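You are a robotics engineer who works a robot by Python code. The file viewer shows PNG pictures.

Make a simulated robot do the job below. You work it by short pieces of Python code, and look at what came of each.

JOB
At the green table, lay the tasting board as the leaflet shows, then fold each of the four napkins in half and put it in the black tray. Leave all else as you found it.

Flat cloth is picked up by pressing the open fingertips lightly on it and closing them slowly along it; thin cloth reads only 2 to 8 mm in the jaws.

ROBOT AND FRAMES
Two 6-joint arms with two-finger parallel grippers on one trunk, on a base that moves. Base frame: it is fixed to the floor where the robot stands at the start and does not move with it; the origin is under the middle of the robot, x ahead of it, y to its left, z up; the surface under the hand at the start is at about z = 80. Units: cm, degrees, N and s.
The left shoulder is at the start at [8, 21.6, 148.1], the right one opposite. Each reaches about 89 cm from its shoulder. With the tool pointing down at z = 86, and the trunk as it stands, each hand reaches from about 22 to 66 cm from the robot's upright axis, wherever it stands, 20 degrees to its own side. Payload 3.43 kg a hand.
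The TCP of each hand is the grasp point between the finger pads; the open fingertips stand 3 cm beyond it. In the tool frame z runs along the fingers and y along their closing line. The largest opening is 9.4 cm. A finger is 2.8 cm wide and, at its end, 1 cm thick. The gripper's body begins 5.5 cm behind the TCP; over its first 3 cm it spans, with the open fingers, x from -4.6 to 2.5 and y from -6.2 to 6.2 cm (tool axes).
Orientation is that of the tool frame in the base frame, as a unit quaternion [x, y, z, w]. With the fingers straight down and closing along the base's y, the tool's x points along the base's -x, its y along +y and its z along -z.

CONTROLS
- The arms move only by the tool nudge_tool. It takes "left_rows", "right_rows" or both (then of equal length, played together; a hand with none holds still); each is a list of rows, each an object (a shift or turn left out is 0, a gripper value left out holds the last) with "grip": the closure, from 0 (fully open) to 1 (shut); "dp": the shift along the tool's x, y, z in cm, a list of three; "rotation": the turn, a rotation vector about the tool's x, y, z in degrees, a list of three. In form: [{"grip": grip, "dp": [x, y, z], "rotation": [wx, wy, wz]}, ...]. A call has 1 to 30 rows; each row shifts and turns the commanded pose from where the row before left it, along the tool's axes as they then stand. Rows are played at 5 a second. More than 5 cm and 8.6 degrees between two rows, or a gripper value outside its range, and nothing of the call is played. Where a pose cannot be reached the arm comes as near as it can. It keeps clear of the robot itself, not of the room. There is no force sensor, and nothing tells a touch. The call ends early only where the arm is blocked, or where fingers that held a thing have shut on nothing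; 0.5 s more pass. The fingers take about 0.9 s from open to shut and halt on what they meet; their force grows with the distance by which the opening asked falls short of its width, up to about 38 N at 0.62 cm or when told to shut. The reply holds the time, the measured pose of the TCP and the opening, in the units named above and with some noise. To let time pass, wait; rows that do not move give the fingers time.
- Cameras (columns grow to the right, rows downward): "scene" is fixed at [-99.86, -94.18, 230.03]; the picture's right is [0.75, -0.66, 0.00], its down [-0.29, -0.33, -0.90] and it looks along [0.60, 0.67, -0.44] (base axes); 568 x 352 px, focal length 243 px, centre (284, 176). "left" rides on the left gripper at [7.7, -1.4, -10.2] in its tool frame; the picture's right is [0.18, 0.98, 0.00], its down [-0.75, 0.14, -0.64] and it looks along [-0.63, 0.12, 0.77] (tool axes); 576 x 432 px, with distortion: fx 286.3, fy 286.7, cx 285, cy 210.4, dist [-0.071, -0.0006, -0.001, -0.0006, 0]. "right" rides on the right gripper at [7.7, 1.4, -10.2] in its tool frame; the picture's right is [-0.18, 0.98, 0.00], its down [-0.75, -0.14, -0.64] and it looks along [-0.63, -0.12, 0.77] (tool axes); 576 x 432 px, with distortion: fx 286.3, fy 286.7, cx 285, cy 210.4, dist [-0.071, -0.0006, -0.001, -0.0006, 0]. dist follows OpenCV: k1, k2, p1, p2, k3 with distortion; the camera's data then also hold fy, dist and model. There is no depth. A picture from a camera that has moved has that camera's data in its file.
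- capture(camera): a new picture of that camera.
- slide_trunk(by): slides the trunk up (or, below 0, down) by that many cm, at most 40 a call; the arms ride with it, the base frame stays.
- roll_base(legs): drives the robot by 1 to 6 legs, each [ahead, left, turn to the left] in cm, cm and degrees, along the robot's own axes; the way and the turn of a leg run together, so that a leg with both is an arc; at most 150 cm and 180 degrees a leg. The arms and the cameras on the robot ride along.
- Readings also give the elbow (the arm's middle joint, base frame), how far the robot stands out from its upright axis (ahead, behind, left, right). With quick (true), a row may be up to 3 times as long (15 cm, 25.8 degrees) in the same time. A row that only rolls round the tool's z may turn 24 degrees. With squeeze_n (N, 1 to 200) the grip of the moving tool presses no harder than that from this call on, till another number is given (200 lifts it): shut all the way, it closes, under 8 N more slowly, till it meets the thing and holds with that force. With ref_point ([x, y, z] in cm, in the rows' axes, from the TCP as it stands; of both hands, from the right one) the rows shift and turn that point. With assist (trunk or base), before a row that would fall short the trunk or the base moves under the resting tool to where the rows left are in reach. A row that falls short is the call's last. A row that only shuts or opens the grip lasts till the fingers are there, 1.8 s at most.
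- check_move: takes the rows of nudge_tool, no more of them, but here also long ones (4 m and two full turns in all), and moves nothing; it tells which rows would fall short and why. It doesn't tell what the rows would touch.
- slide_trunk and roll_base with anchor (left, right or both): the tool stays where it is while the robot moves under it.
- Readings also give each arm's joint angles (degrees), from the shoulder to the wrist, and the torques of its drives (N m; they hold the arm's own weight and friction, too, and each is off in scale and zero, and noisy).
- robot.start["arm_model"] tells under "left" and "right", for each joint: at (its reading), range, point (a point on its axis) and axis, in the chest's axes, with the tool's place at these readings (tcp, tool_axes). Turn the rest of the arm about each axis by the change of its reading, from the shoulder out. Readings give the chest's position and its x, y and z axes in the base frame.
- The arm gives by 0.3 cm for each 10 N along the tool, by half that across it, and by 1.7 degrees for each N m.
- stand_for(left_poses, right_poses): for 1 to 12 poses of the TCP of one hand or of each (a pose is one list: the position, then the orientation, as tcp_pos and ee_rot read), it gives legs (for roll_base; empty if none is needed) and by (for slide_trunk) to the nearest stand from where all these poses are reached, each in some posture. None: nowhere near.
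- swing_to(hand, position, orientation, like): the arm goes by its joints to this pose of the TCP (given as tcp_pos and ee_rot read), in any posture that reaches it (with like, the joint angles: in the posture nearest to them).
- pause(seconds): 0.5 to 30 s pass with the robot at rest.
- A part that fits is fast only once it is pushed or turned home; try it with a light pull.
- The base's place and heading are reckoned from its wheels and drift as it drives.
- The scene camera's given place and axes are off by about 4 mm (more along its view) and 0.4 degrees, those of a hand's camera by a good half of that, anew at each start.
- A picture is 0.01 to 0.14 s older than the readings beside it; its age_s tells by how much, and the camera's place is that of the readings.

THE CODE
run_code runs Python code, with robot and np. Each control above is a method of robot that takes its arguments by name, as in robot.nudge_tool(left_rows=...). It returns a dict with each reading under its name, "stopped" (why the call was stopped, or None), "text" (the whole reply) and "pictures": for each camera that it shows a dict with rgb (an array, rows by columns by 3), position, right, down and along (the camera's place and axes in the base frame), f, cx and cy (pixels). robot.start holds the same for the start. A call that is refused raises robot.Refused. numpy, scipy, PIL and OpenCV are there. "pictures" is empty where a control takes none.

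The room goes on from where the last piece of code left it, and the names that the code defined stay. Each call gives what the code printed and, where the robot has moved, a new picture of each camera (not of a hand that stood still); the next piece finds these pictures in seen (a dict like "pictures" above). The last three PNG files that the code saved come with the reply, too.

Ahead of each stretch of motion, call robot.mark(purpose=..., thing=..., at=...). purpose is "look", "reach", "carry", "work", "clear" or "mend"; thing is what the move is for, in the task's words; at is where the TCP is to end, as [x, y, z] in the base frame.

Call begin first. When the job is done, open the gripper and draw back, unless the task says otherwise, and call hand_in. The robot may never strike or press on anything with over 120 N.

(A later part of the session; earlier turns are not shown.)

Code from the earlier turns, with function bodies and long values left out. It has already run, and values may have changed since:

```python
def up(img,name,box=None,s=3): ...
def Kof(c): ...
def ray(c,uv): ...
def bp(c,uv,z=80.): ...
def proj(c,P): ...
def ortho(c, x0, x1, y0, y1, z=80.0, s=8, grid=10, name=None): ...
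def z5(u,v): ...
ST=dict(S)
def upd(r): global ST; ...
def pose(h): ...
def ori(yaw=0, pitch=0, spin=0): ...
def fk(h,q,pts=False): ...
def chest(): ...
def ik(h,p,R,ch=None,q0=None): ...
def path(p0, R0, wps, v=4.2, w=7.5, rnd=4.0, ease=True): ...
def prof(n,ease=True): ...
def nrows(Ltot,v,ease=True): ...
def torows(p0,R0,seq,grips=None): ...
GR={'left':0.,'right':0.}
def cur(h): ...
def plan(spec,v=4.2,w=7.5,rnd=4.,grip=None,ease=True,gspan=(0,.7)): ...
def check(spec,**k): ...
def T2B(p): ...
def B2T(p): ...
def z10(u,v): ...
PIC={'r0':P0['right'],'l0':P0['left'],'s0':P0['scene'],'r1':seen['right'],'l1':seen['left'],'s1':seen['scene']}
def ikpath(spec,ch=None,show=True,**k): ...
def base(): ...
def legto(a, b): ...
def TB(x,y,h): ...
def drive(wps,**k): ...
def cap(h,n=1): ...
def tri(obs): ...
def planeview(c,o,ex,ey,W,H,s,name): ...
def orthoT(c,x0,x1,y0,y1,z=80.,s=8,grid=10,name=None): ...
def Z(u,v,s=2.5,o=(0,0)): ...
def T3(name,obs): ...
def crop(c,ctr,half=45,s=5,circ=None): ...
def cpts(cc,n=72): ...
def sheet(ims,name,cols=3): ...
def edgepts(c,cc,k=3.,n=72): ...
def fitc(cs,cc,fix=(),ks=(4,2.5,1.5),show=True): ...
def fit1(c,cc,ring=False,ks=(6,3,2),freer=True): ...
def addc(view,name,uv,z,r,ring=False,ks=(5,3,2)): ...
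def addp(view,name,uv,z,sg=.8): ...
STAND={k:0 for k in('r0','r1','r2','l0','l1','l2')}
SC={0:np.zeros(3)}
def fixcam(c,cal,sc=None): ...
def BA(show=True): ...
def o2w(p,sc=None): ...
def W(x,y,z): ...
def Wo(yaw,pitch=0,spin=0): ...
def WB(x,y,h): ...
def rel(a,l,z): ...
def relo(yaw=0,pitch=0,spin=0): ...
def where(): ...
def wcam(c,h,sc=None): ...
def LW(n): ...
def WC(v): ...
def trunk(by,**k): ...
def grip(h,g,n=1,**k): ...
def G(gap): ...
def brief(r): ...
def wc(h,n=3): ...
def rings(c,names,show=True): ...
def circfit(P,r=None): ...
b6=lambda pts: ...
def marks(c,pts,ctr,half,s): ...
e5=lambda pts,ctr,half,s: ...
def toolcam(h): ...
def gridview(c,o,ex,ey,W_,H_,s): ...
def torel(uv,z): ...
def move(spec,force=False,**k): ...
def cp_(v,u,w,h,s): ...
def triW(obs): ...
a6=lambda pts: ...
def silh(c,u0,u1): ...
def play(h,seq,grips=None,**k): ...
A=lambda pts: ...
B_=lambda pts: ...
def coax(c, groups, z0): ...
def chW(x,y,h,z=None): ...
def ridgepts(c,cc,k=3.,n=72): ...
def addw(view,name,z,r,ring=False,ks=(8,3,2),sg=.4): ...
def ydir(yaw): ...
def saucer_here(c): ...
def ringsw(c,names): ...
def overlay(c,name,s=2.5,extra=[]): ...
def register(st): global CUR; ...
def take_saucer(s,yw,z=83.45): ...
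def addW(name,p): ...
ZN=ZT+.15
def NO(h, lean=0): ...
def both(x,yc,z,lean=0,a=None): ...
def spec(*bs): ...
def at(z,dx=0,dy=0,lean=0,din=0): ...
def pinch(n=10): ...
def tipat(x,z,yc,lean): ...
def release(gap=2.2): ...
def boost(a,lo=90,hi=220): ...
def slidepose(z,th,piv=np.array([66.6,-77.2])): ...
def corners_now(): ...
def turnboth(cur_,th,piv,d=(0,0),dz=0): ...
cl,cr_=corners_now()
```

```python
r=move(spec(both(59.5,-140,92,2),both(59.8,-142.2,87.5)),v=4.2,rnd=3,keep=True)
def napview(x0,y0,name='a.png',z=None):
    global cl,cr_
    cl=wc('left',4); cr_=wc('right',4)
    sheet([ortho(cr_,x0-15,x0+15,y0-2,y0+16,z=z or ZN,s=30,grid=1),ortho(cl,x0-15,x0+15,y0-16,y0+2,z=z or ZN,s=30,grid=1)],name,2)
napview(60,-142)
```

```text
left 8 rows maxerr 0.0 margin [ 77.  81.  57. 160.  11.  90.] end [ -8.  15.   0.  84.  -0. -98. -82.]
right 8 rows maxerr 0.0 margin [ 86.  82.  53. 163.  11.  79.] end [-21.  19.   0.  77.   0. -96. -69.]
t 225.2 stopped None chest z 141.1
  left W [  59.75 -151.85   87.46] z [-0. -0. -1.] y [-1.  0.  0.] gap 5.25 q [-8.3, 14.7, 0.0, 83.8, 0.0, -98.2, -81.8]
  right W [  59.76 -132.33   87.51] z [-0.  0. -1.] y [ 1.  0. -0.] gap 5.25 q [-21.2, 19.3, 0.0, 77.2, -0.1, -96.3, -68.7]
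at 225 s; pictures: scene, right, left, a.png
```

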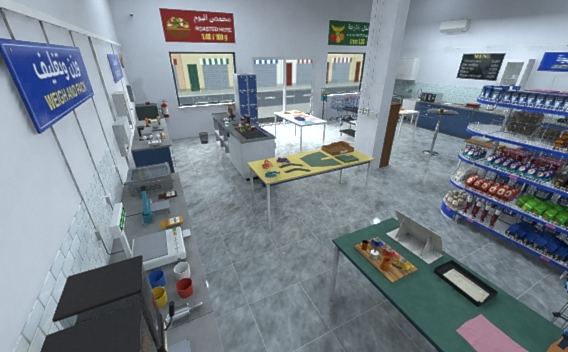

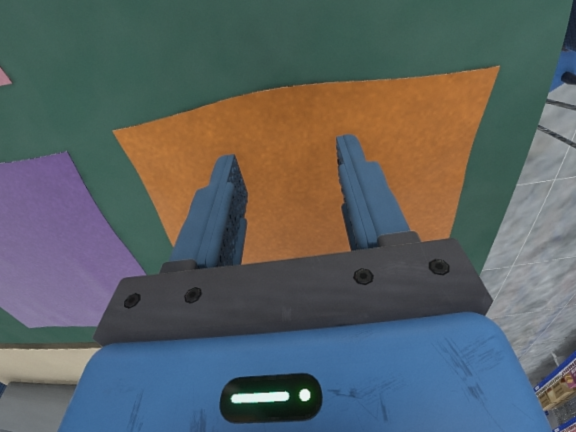

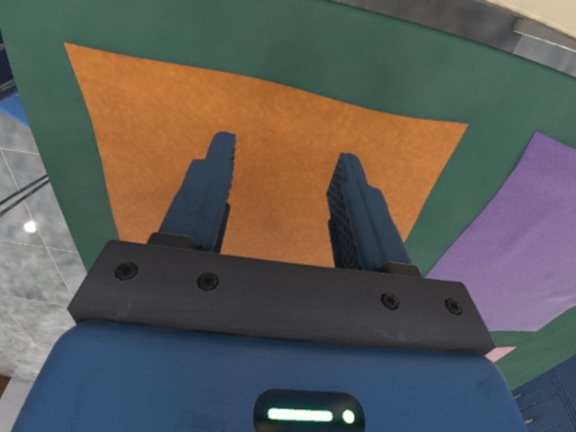

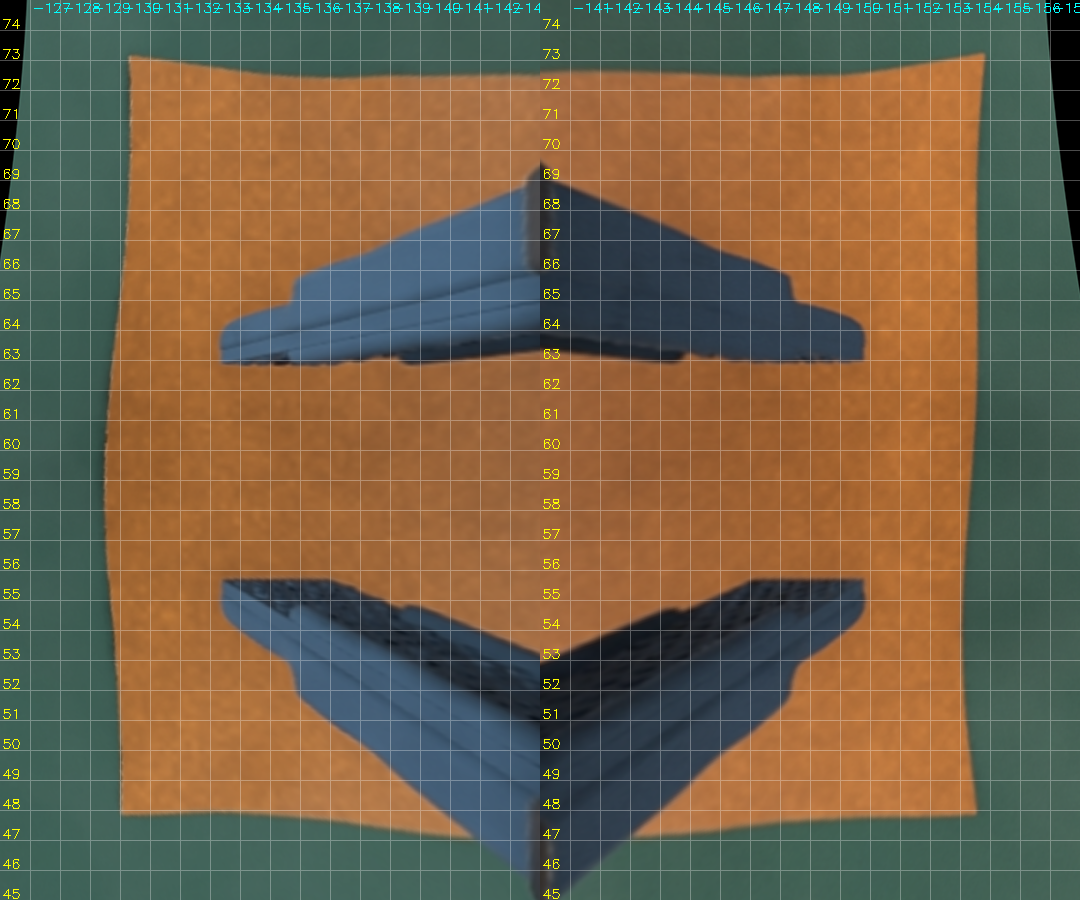

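```python
PL=np.array([59.65,-151.7]); PR=np.array([60.0,-131.7])
r=move(spec(at(82.78)),v=1.7,keep=True)
print(ST['left_joint torques'],ST['right_joint torques'])
robot.mark(purpose='work',thing='orange napkin: pinch the fold',at=list(W(*PR,83.1)))
def closeto(gap,n):
    gs=list(np.linspace(GR['left'],G(gap),n+1)[1:])
    r=upd(robot.nudge_tool(left_rows=[{'grip':float(g)} for g in gs],right_rows=[{'grip':float(g)} for g in gs],squeeze_n=25)); GR['left']=GR['right']=G(gap); brief(r); return r
r=closeto(3.4,4)
napview(60,-142); sheet([crop(cr_,(286,150),70,5),crop(cl,(286,150),70,5)],'b.png',2)
```

```text
left 4 rows maxerr 0.0 margin [ 99.  81.  65. 164.  18.  90.] end [ -8.  15.   0.  74.  -0. -90. -82.]
right 4 rows maxerr 0.0 margin [ 86.  85.  67. 164.  20. 103.] end [-21.  19.   0.  69.   0. -88. -69.]
t 226.2 stopped None chest z 141.13
  left W [  59.65 -151.56   83.1 ] z [-0. -0. -1.] y [-1. -0.  0.] gap 5.22 q [-8.6, 15.5, 0.0, 74.6, 0.0, -89.9, -81.4]
  right W [  59.97 -131.67   83.13] z [-0. -0. -1.] y [ 1.  0. -0.] gap 5.22 q [-20.5, 19.3, 0.0, 69.1, 0.0, -88.2, -69.5]
[-0.18, 9.49, 0.0, 4.16, -0.04, -0.19, 0.08] [-0.35, 9.95, -0.27, 4.79, -0.08, -0.1, -0.04]
t 228.2 stopped None chest z 141.1
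  left W [  59.69 -151.52   83.09] z [ 0. -0. -1.] y [-1.  0. -0.] gap 3.23 q [-8.8, 15.5, 0.0, 74.6, -0.2, -90.2, -81.4]
  right W [  60.01 -131.64   83.12] z [ 0.  0. -1.] y [ 1. -0.  0.] gap 3.2 q [-20.5, 19.4, 0.0, 69.0, -0.1, -88.5, -69.4]
at 228 s; pictures: scene, right, left, a.png, b.png
```

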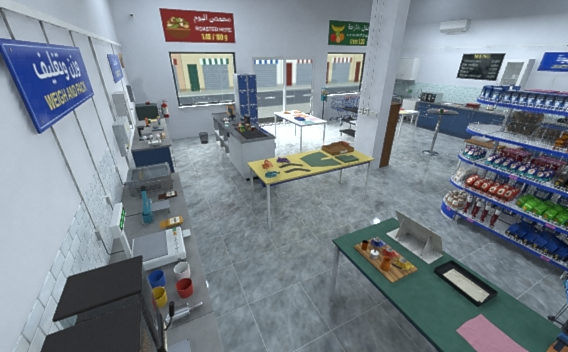

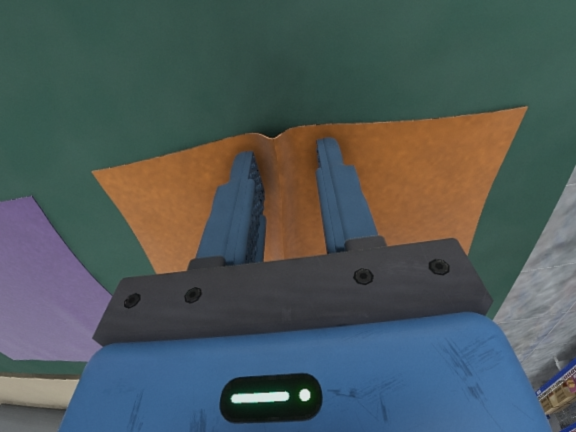

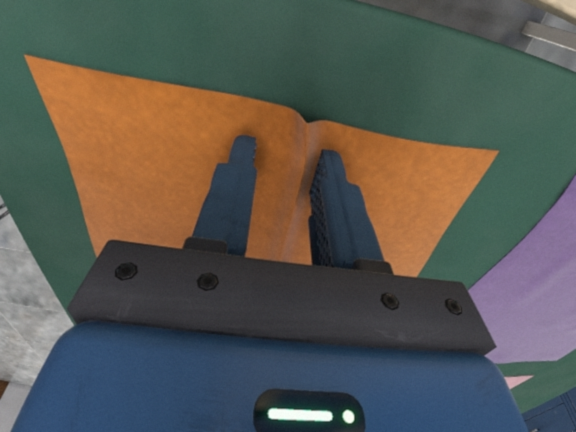

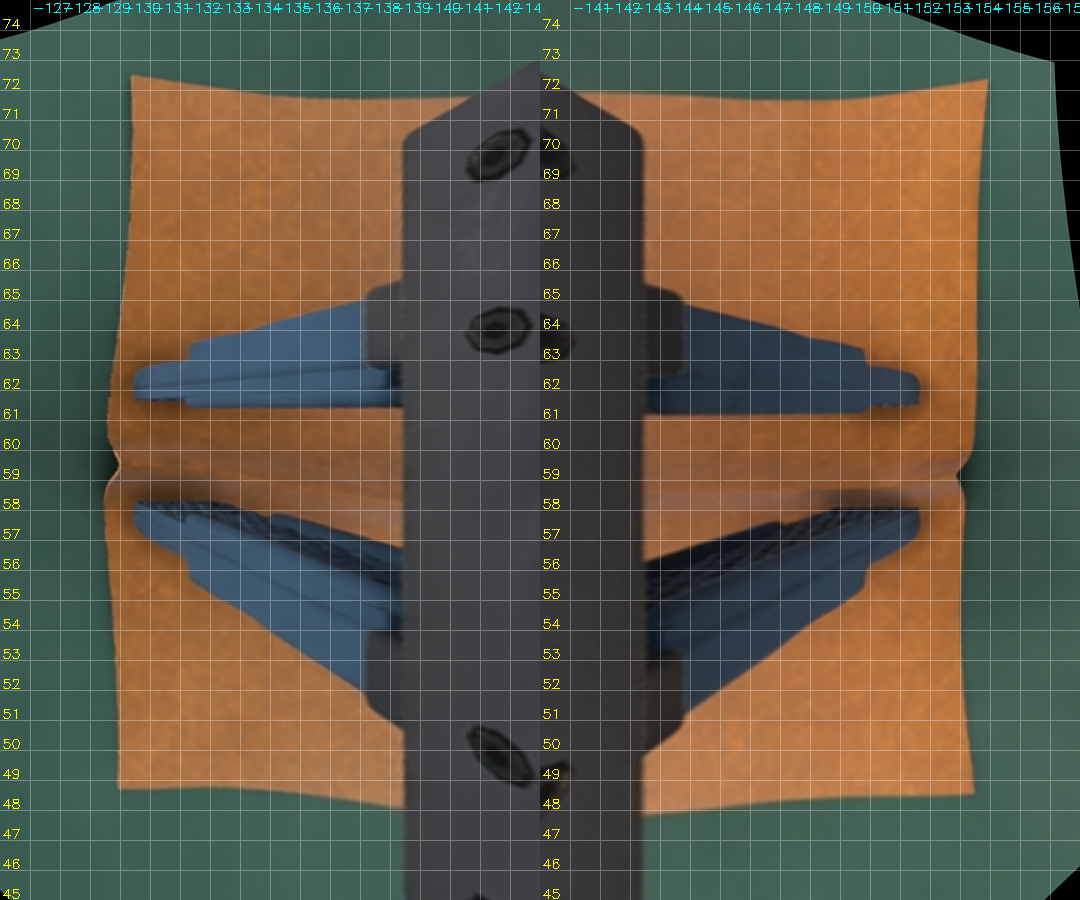

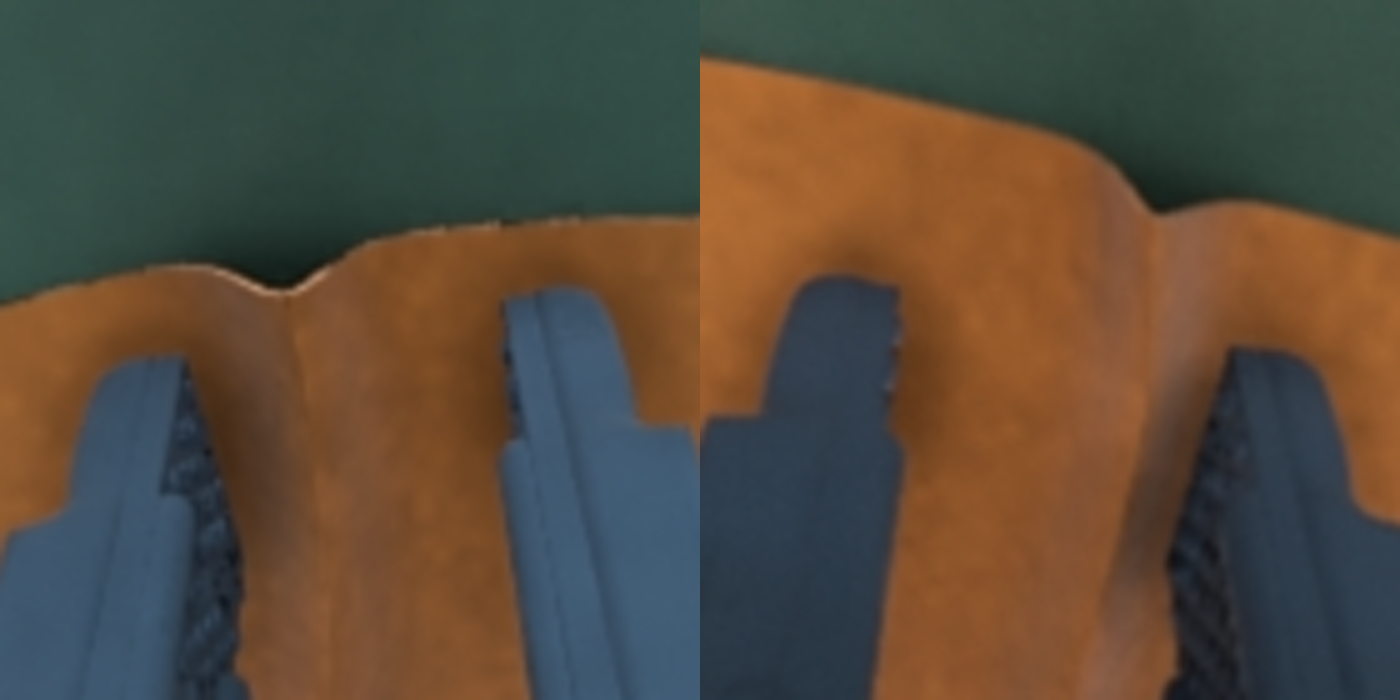

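```python
r=pinch(6)
napview(60,-142); sheet([crop(cr_,(286,150),70,5),crop(cl,(286,150),70,5)],'b.png',2)
```

```text
t 231.6 stopped None chest z 141.1
  left W [  59.48 -151.51   83.1 ] z [-0.01 -0.   -1.  ] y [-1.    0.    0.01] gap 0.19 q [-8.6, 15.6, 0.0, 74.6, 0.0, -89.9, -81.6]
  right W [  59.88 -131.62   83.12] z [-0. -0. -1.] y [ 1. -0. -0.] gap 0.19 q [-20.4, 19.3, 0.0, 69.3, 0.0, -88.3, -69.5]
at 232 s; pictures: scene, right, left, a.png, b.png
```

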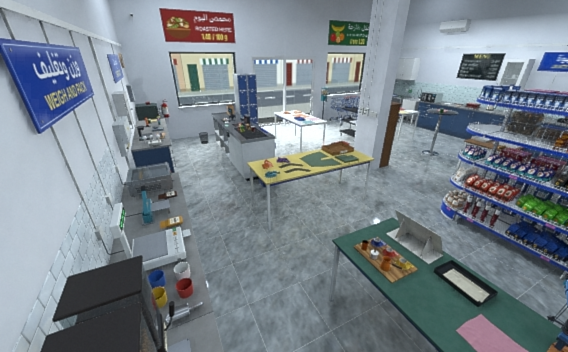

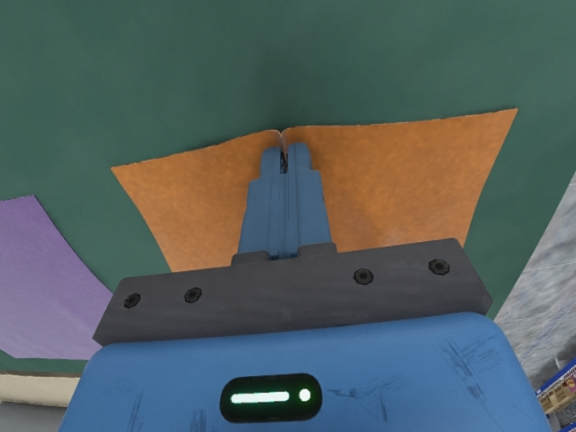

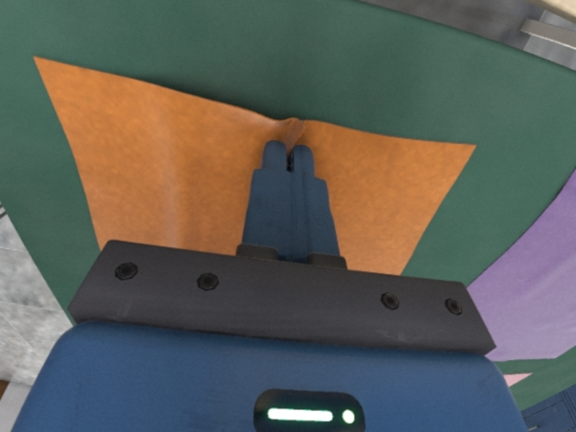

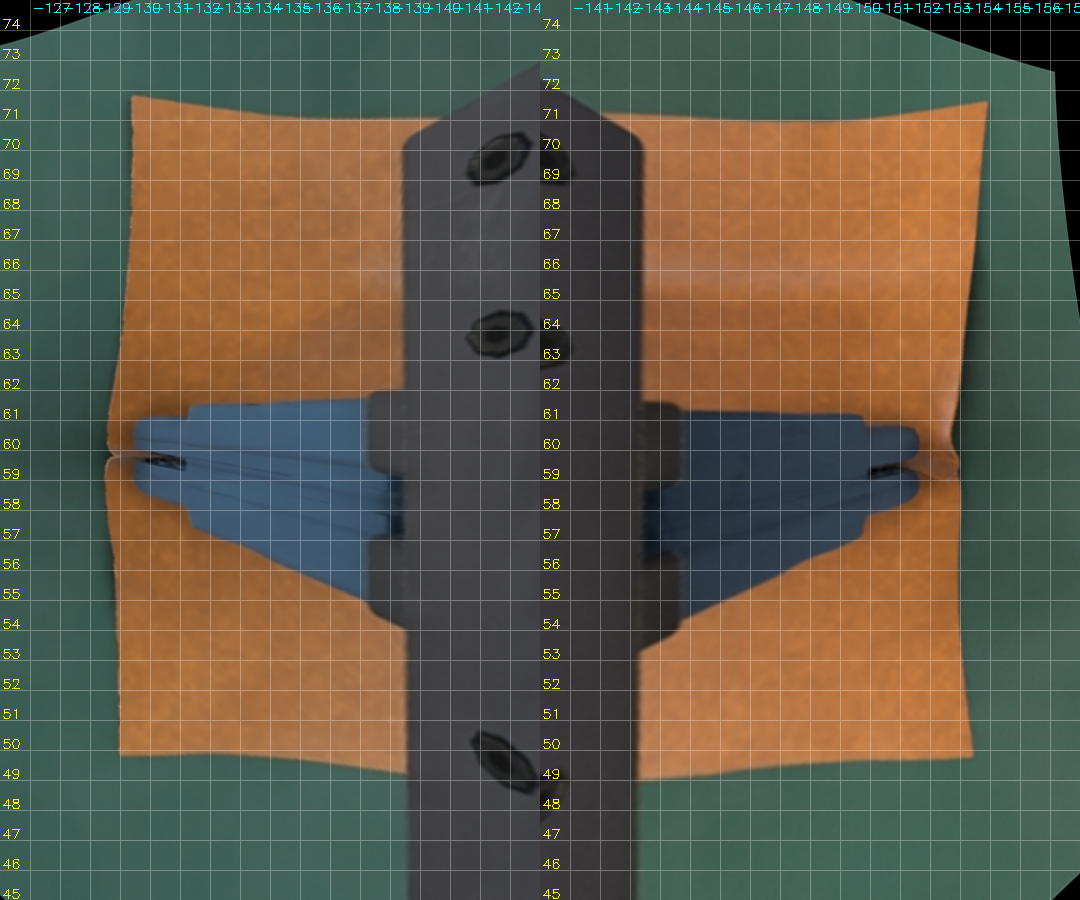

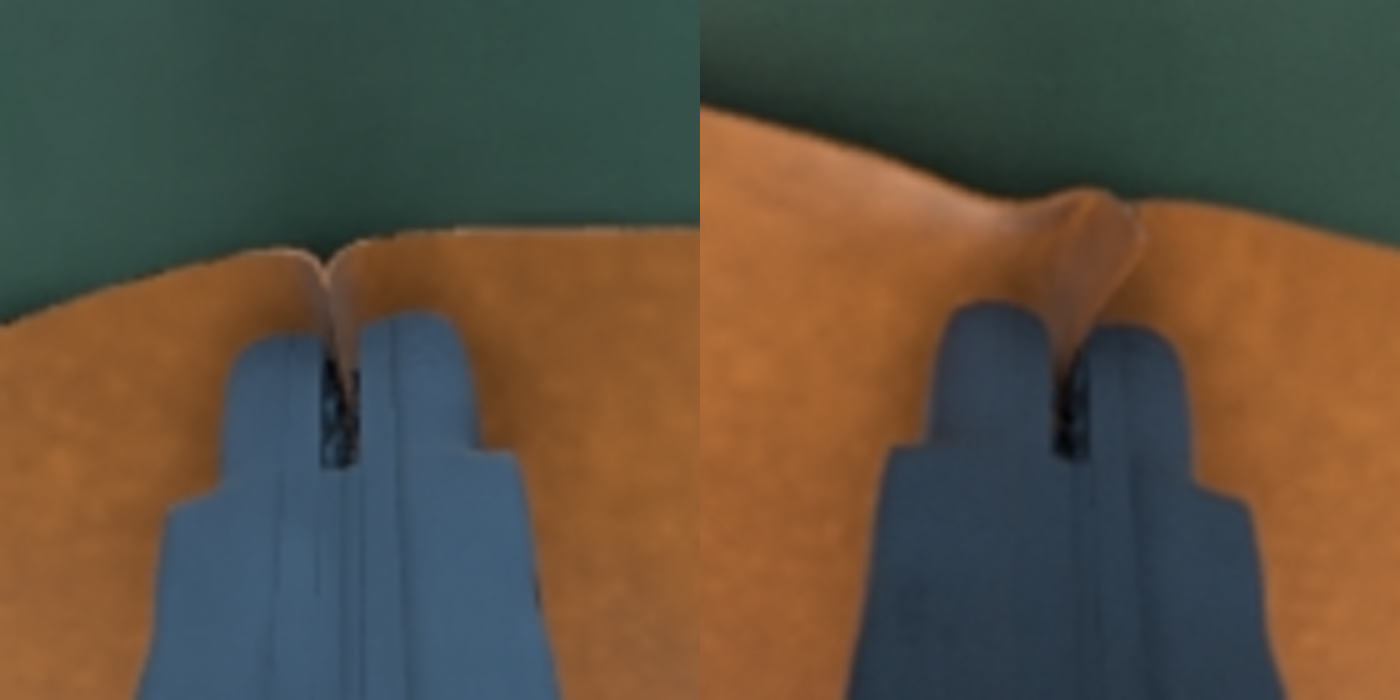

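```python
robot.mark(purpose='work',thing='orange napkin: fold in half',at=list(W(54,-113,100.6)))
A_=9.95
r=move(spec(at(90,lean=2),at(98,dx=-1,dy=2,lean=12),tipat(53,97.8,-123,20)),v=2.6,rnd=3,keep=True)
robot.mark(purpose='carry',thing='orange napkin',at=list(W(62.3,-71.5,85)))
r=drive([WB(112,-97.5,180)]); where()
PIC['l36']=cap('left',3); PIC['r36']=cap('right',3); STAND.update(l36=9,r36=9); SC[9]=SC[7].copy()
sheet([ortho(WC(v),40,74,-102,-62,z=84.2,s=18,grid=2) for v in('r36','l36','r34','l34')],'a.png',2)
```

```text
left 15 rows maxerr 0.0 margin [ 77.  80.  45. 154.  10.  90.] end [-30.  26.   0.  88. -10. -96. -62.]
right 15 rows maxerr 0.0 margin [ 86.  81.  43. 160.  10.  80.] end [   3.   16.    0.  103.    1. -100.  -92.]
t 235.6 stopped None chest z 141.09
  left W [  53.99 -132.81  100.6 ] z [-0.34  0.   -0.94] y [-0.94 -0.    0.34] gap 0.19 q [-30.6, 26.6, 0.0, 87.5, -9.9, -96.6, -62.1]
  right W [  54.01 -112.99  100.54] z [-0.34  0.   -0.94] y [ 0.94  0.   -0.34] gap 0.19 q [2.8, 16.1, 0.0, 103.6, 0.8, -99.7, -92.5]
legs [[ -0.  -39.1  -0.1]]
t 238.2 stopped None chest z 141.09
  left W [ 54.03 -94.18 100.59] z [-0.34 -0.   -0.94] y [-0.94  0.    0.34] gap 0.19 q [-30.6, 26.6, 0.0, 87.5, -10.0, -96.6, -62.1]
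  right W [ 54.1  -74.38 100.52] z [-0.34 -0.   -0.94] y [ 0.94 -0.   -0.34] gap 0.19 q [2.8, 16.1, 0.0, 103.7, 0.9, -99.7, -92.5]
aim [ 138.9 -118.9  170.4] got [ 138.89 -119.44  170.42] T [120.97 -96.23] 185.7218242447856
base W [112.06 -98.01] 180.0 L [ 54.03 -94.18 100.59] R [ 54.1  -74.38 100.52]
at 238 s; pictures: scene, right, left, a.png
```

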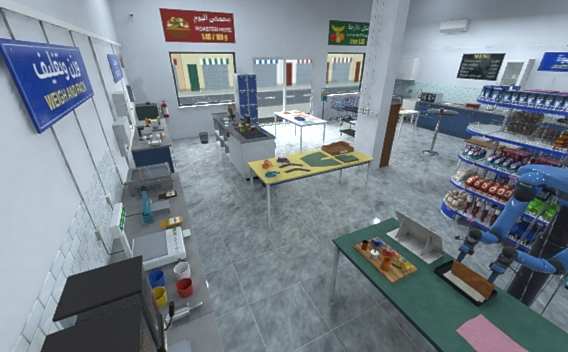

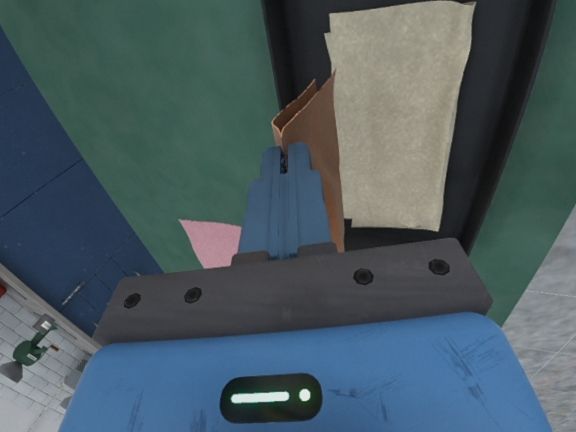

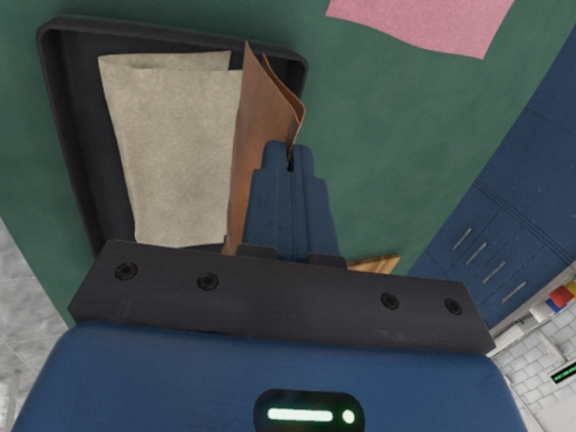

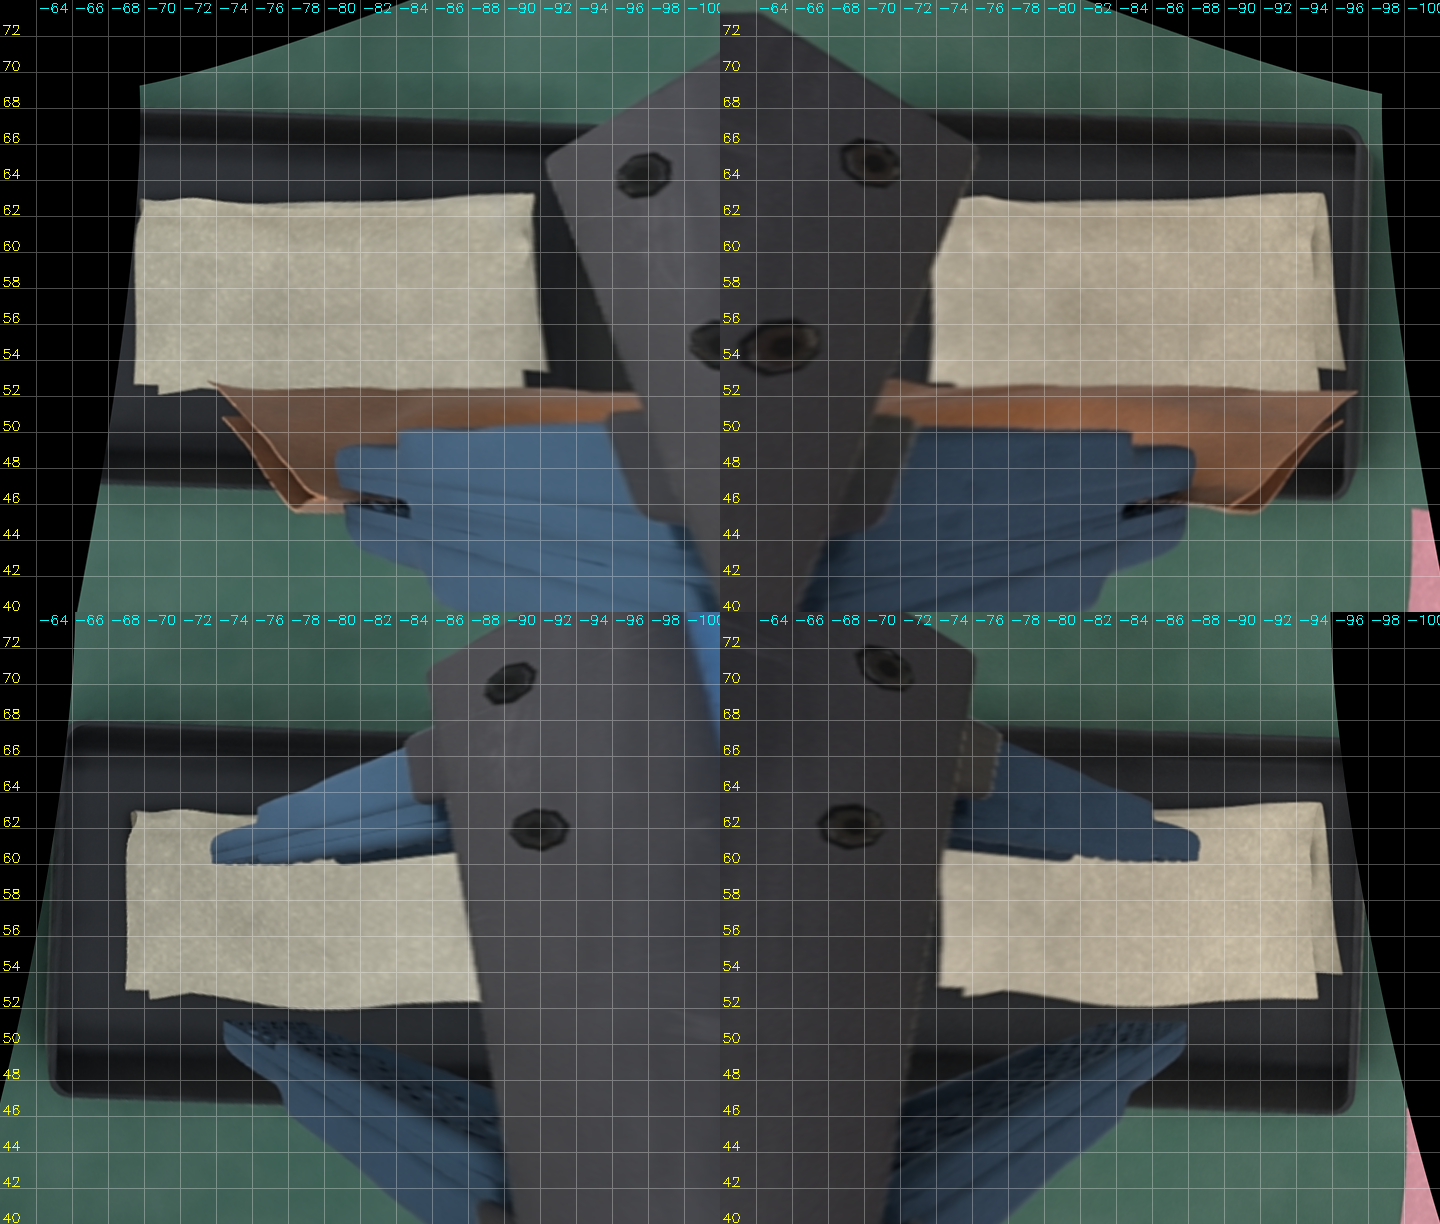

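```python
import inspect
print(where(), A_, GR)
print(tipat(53,97.8,-84.3,20))
```

```text
base W [112.06 -98.01] 180.0 L [ 54.03 -94.18 100.59] R [ 54.1  -74.38 100.52]
None 9.95 {'left': 1, 'right': 1}
{'left': (array([  82.29, -106.07,  100.62]), Rotation.from_matrix(array([[-0.17, -0.93, -0.34],
                            [-0.99,  0.16,  0.06],
                            [-0.  ,  0.34, -0.94]]))), 'right': (array([ 85.61, -86.45, 100.62]), Rotation.from_matrix(array([[ 0.17,  0.93, -0.34],
                            [ 0.99, -0.16,  0.06],
                            [-0.  , -0.34, -0.94]])))}
at 238 s; pictures: none, as the robot has not moved
```

```python
YC=-81.7
robot.mark(purpose='carry',thing='orange napkin',at=list(map(float,tipat(60.6,82.5,YC,32)['right'][0])))
move(spec(tipat(50.5,93,YC,20)))
cl=wc('left',2); cr_=wc('right',2)
print(where())
```

```text
left 2 rows maxerr 0.0 margin [ 75.  93.  67. 154.  24. 111.] end [-32.  31.   0.  72. -10. -85. -59.]
right 2 rows maxerr 0.0 margin [101.  83.  49. 162.  20.  76.] end [  6.  18.   0.  92.   2. -90. -96.]
t 240.1 stopped None chest z 141.09
  left W [ 51.47 -91.81  95.85] z [-0.34  0.   -0.94] y [-0.94  0.    0.34] gap 0.19 q [-31.6, 30.9, 0.0, 71.6, -10.2, -85.4, -59.2]
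  right W [ 51.48 -71.88  95.86] z [-0.34  0.   -0.94] y [ 0.94  0.   -0.34] gap 0.19 q [6.1, 18.0, 0.0, 92.0, 2.0, -90.0, -95.7]
base W [112.08 -98.36] 180.0 L [ 51.47 -91.81  95.85] R [ 51.48 -71.88  95.86]
None
at 240 s; pictures: scene, right, left
```

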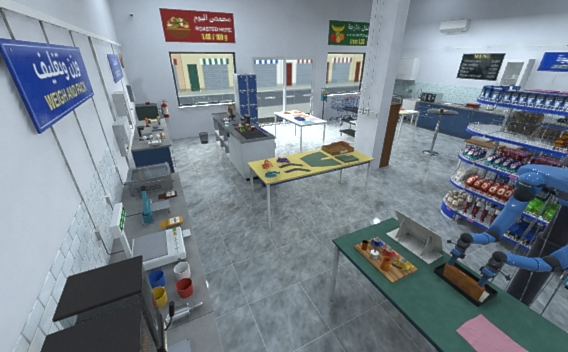

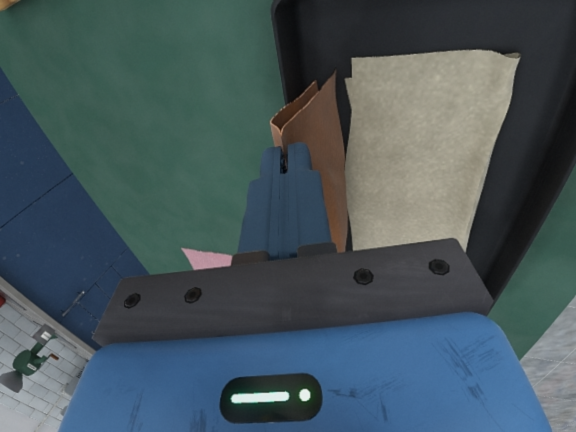

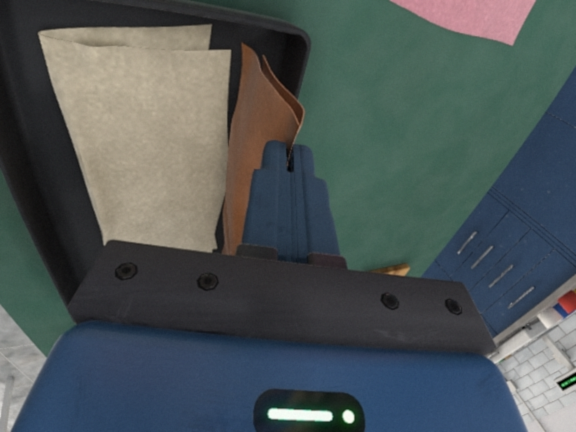

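```python
move(spec(tipat(50.5,92.25,YC,22),tipat(51.6,90.0,YC,25),tipat(56,85.9,YC,30),tipat(60.6,82.5,YC,32)),v=1.5,rnd=1.5,keep=True)
cl,cr_=corners_now()
```

```text
left 13 rows maxerr 0.0 margin [ 65.  76.  68. 141.  31. 113.] end [-42.  10.   0.  79. -23. -67. -43.]
right 13 rows maxerr 0.0 margin [ 98.  59.  48. 158.  27.  71.] end [   9.   -7.    0.   99.    6.  -61. -101.]
t 244.9 stopped None chest z 141.09
  left W [ 62.24 -91.68  85.08] z [-0.53 -0.   -0.85] y [-0.85  0.    0.53] gap 0.19 q [-42.3, 10.4, 0.0, 79.7, -22.6, -67.2, -43.1]
  right W [ 62.21 -71.74  85.06] z [-0.53  0.   -0.85] y [ 0.85  0.   -0.53] gap 0.19 q [9.2, -6.5, 0.0, 99.3, 5.4, -61.4, -100.5]
at 245 s; pictures: scene, right, left, b.png
```

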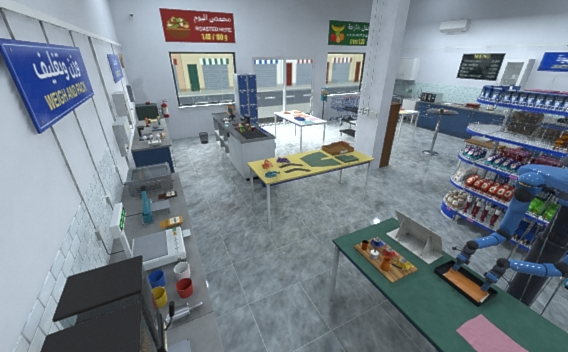

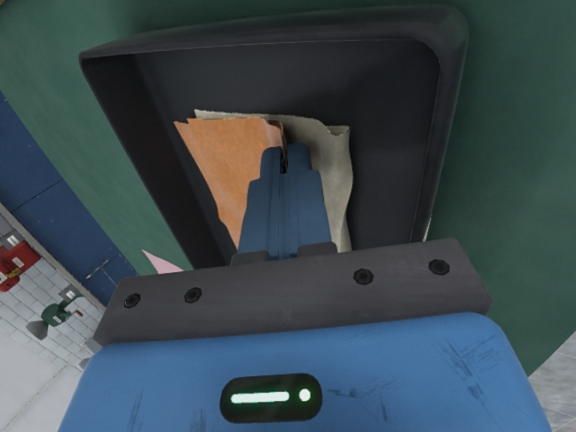

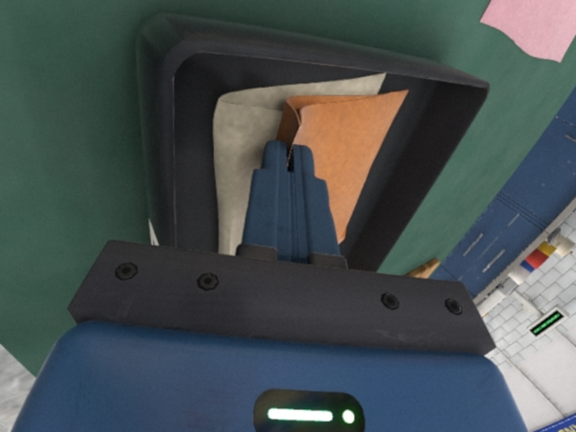

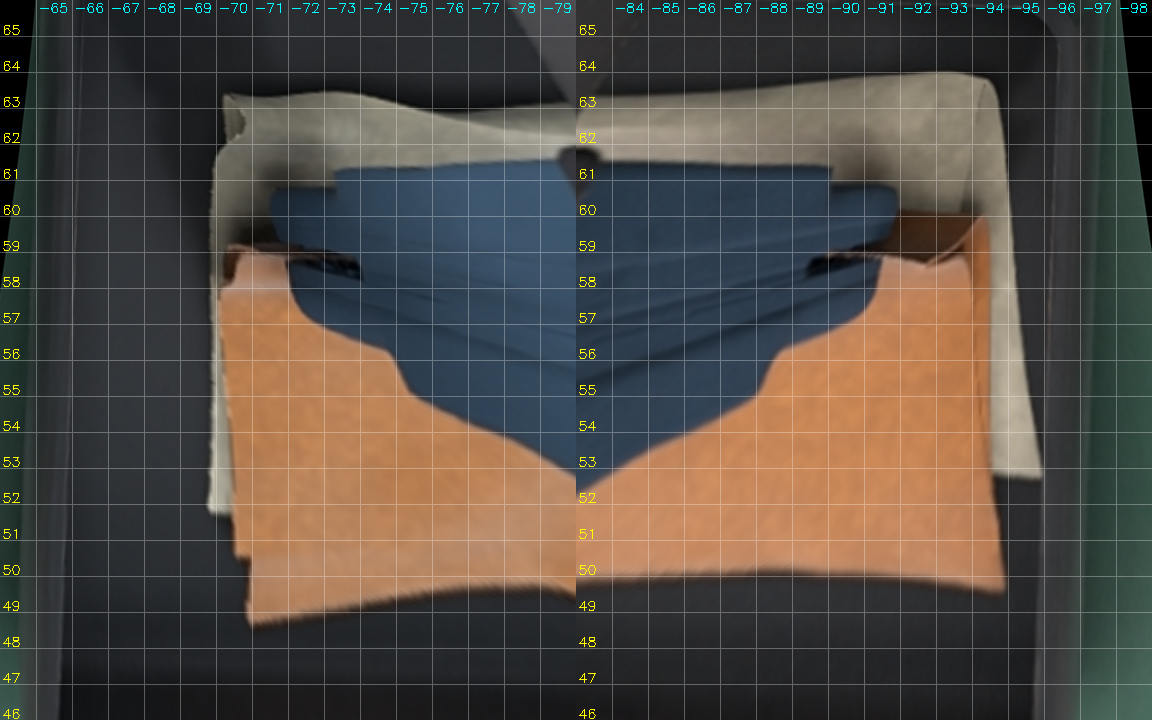

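```python
cl=wc('left',8); cr_=wc('right',8)
from PIL import Image
a=Image.fromarray(np.clip(cr_['rgb'],0,255).astype(np.uint8)).crop((165,95,315,185)).resize((1200,720),Image.BICUBIC); a.save('a.png')
b=Image.fromarray(np.clip(cl['rgb'],0,255).astype(np.uint8)).crop((270,70,420,160)).resize((1200,720),Image.BICUBIC); b.save('b.png')
```

```text
at 245 s; pictures: a.png, b.png
```

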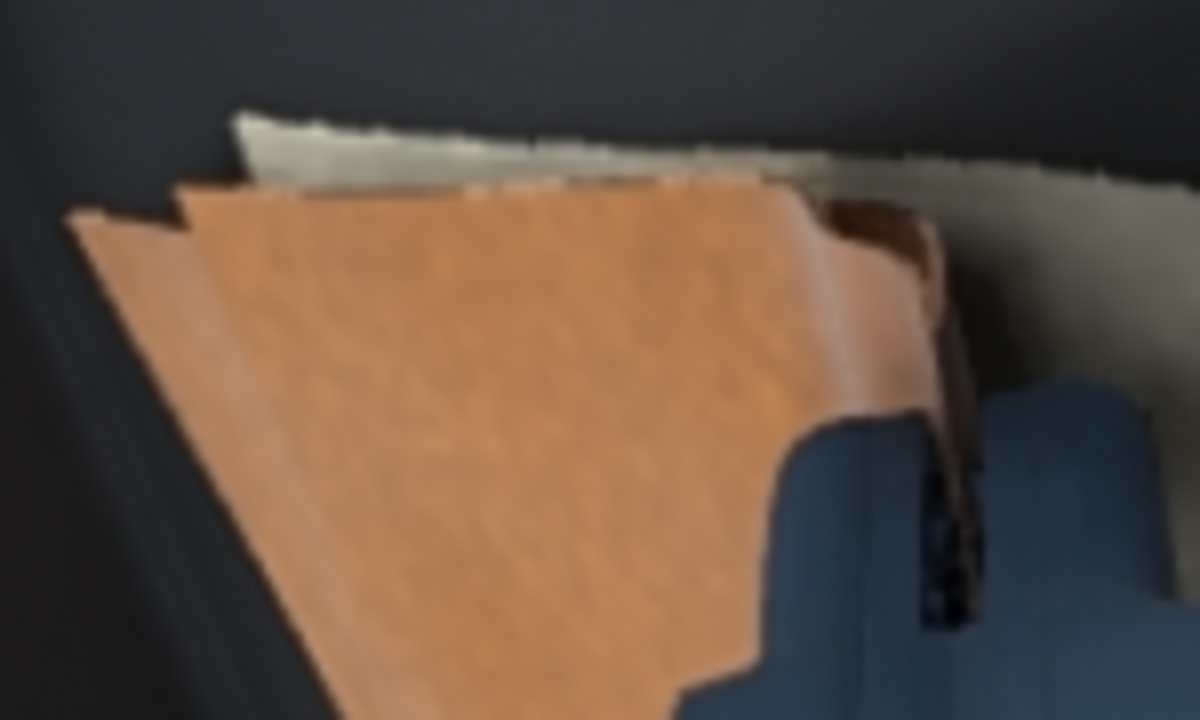

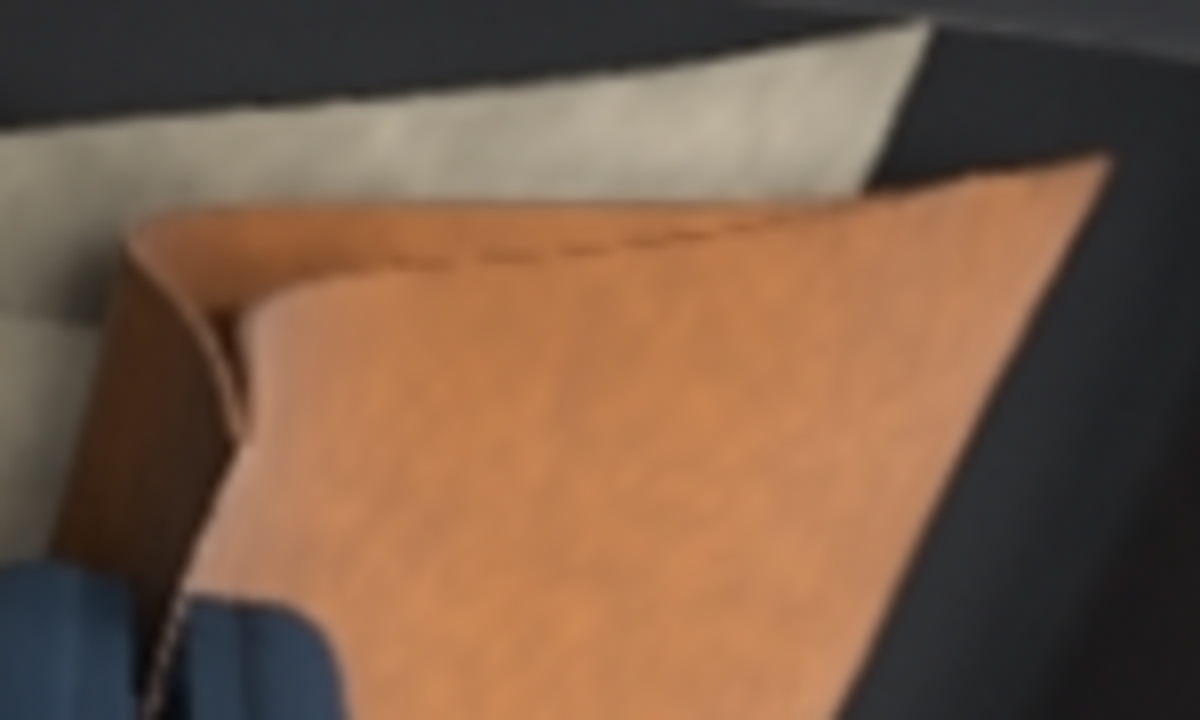

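```python
robot.mark(purpose='clear',thing='orange napkin',at=list(map(float,tipat(59,94,YC,8)['right'][0])))
release()
move(spec(tipat(63.2,85,YC,32),tipat(62.5,90,YC,20),tipat(59,94,YC,8)),grip={'left':G(5.2),'right':G(5.2)},gspan=(0.5,1.0))
cl,cr_=corners_now()
```

```text
left 5 rows maxerr 0.0 margin [ 63.  74.  56. 141.  12. 115.] end [ -34.   26.    0.   83.   -5. -103.  -57.]
right 5 rows maxerr 0.0 margin [ 97.  57.  37. 158.   7.  71.] end [   7.   13.    0.  103.    1. -108.  -97.]
t 247.9 stopped None chest z 141.09
  left W [ 59.39 -91.65  96.87] z [-0.14 -0.   -0.99] y [-0.99 -0.    0.14] gap 5.18 q [-34.1, 26.1, 0.0, 83.3, -4.6, -102.6, -57.0]
  right W [ 59.39 -71.7   96.96] z [-0.14 -0.   -0.99] y [ 0.99  0.   -0.14] gap 5.22 q [7.0, 13.4, 0.0, 102.7, 1.2, -108.2, -96.7]
at 248 s; pictures: scene, right, left, b.png
```

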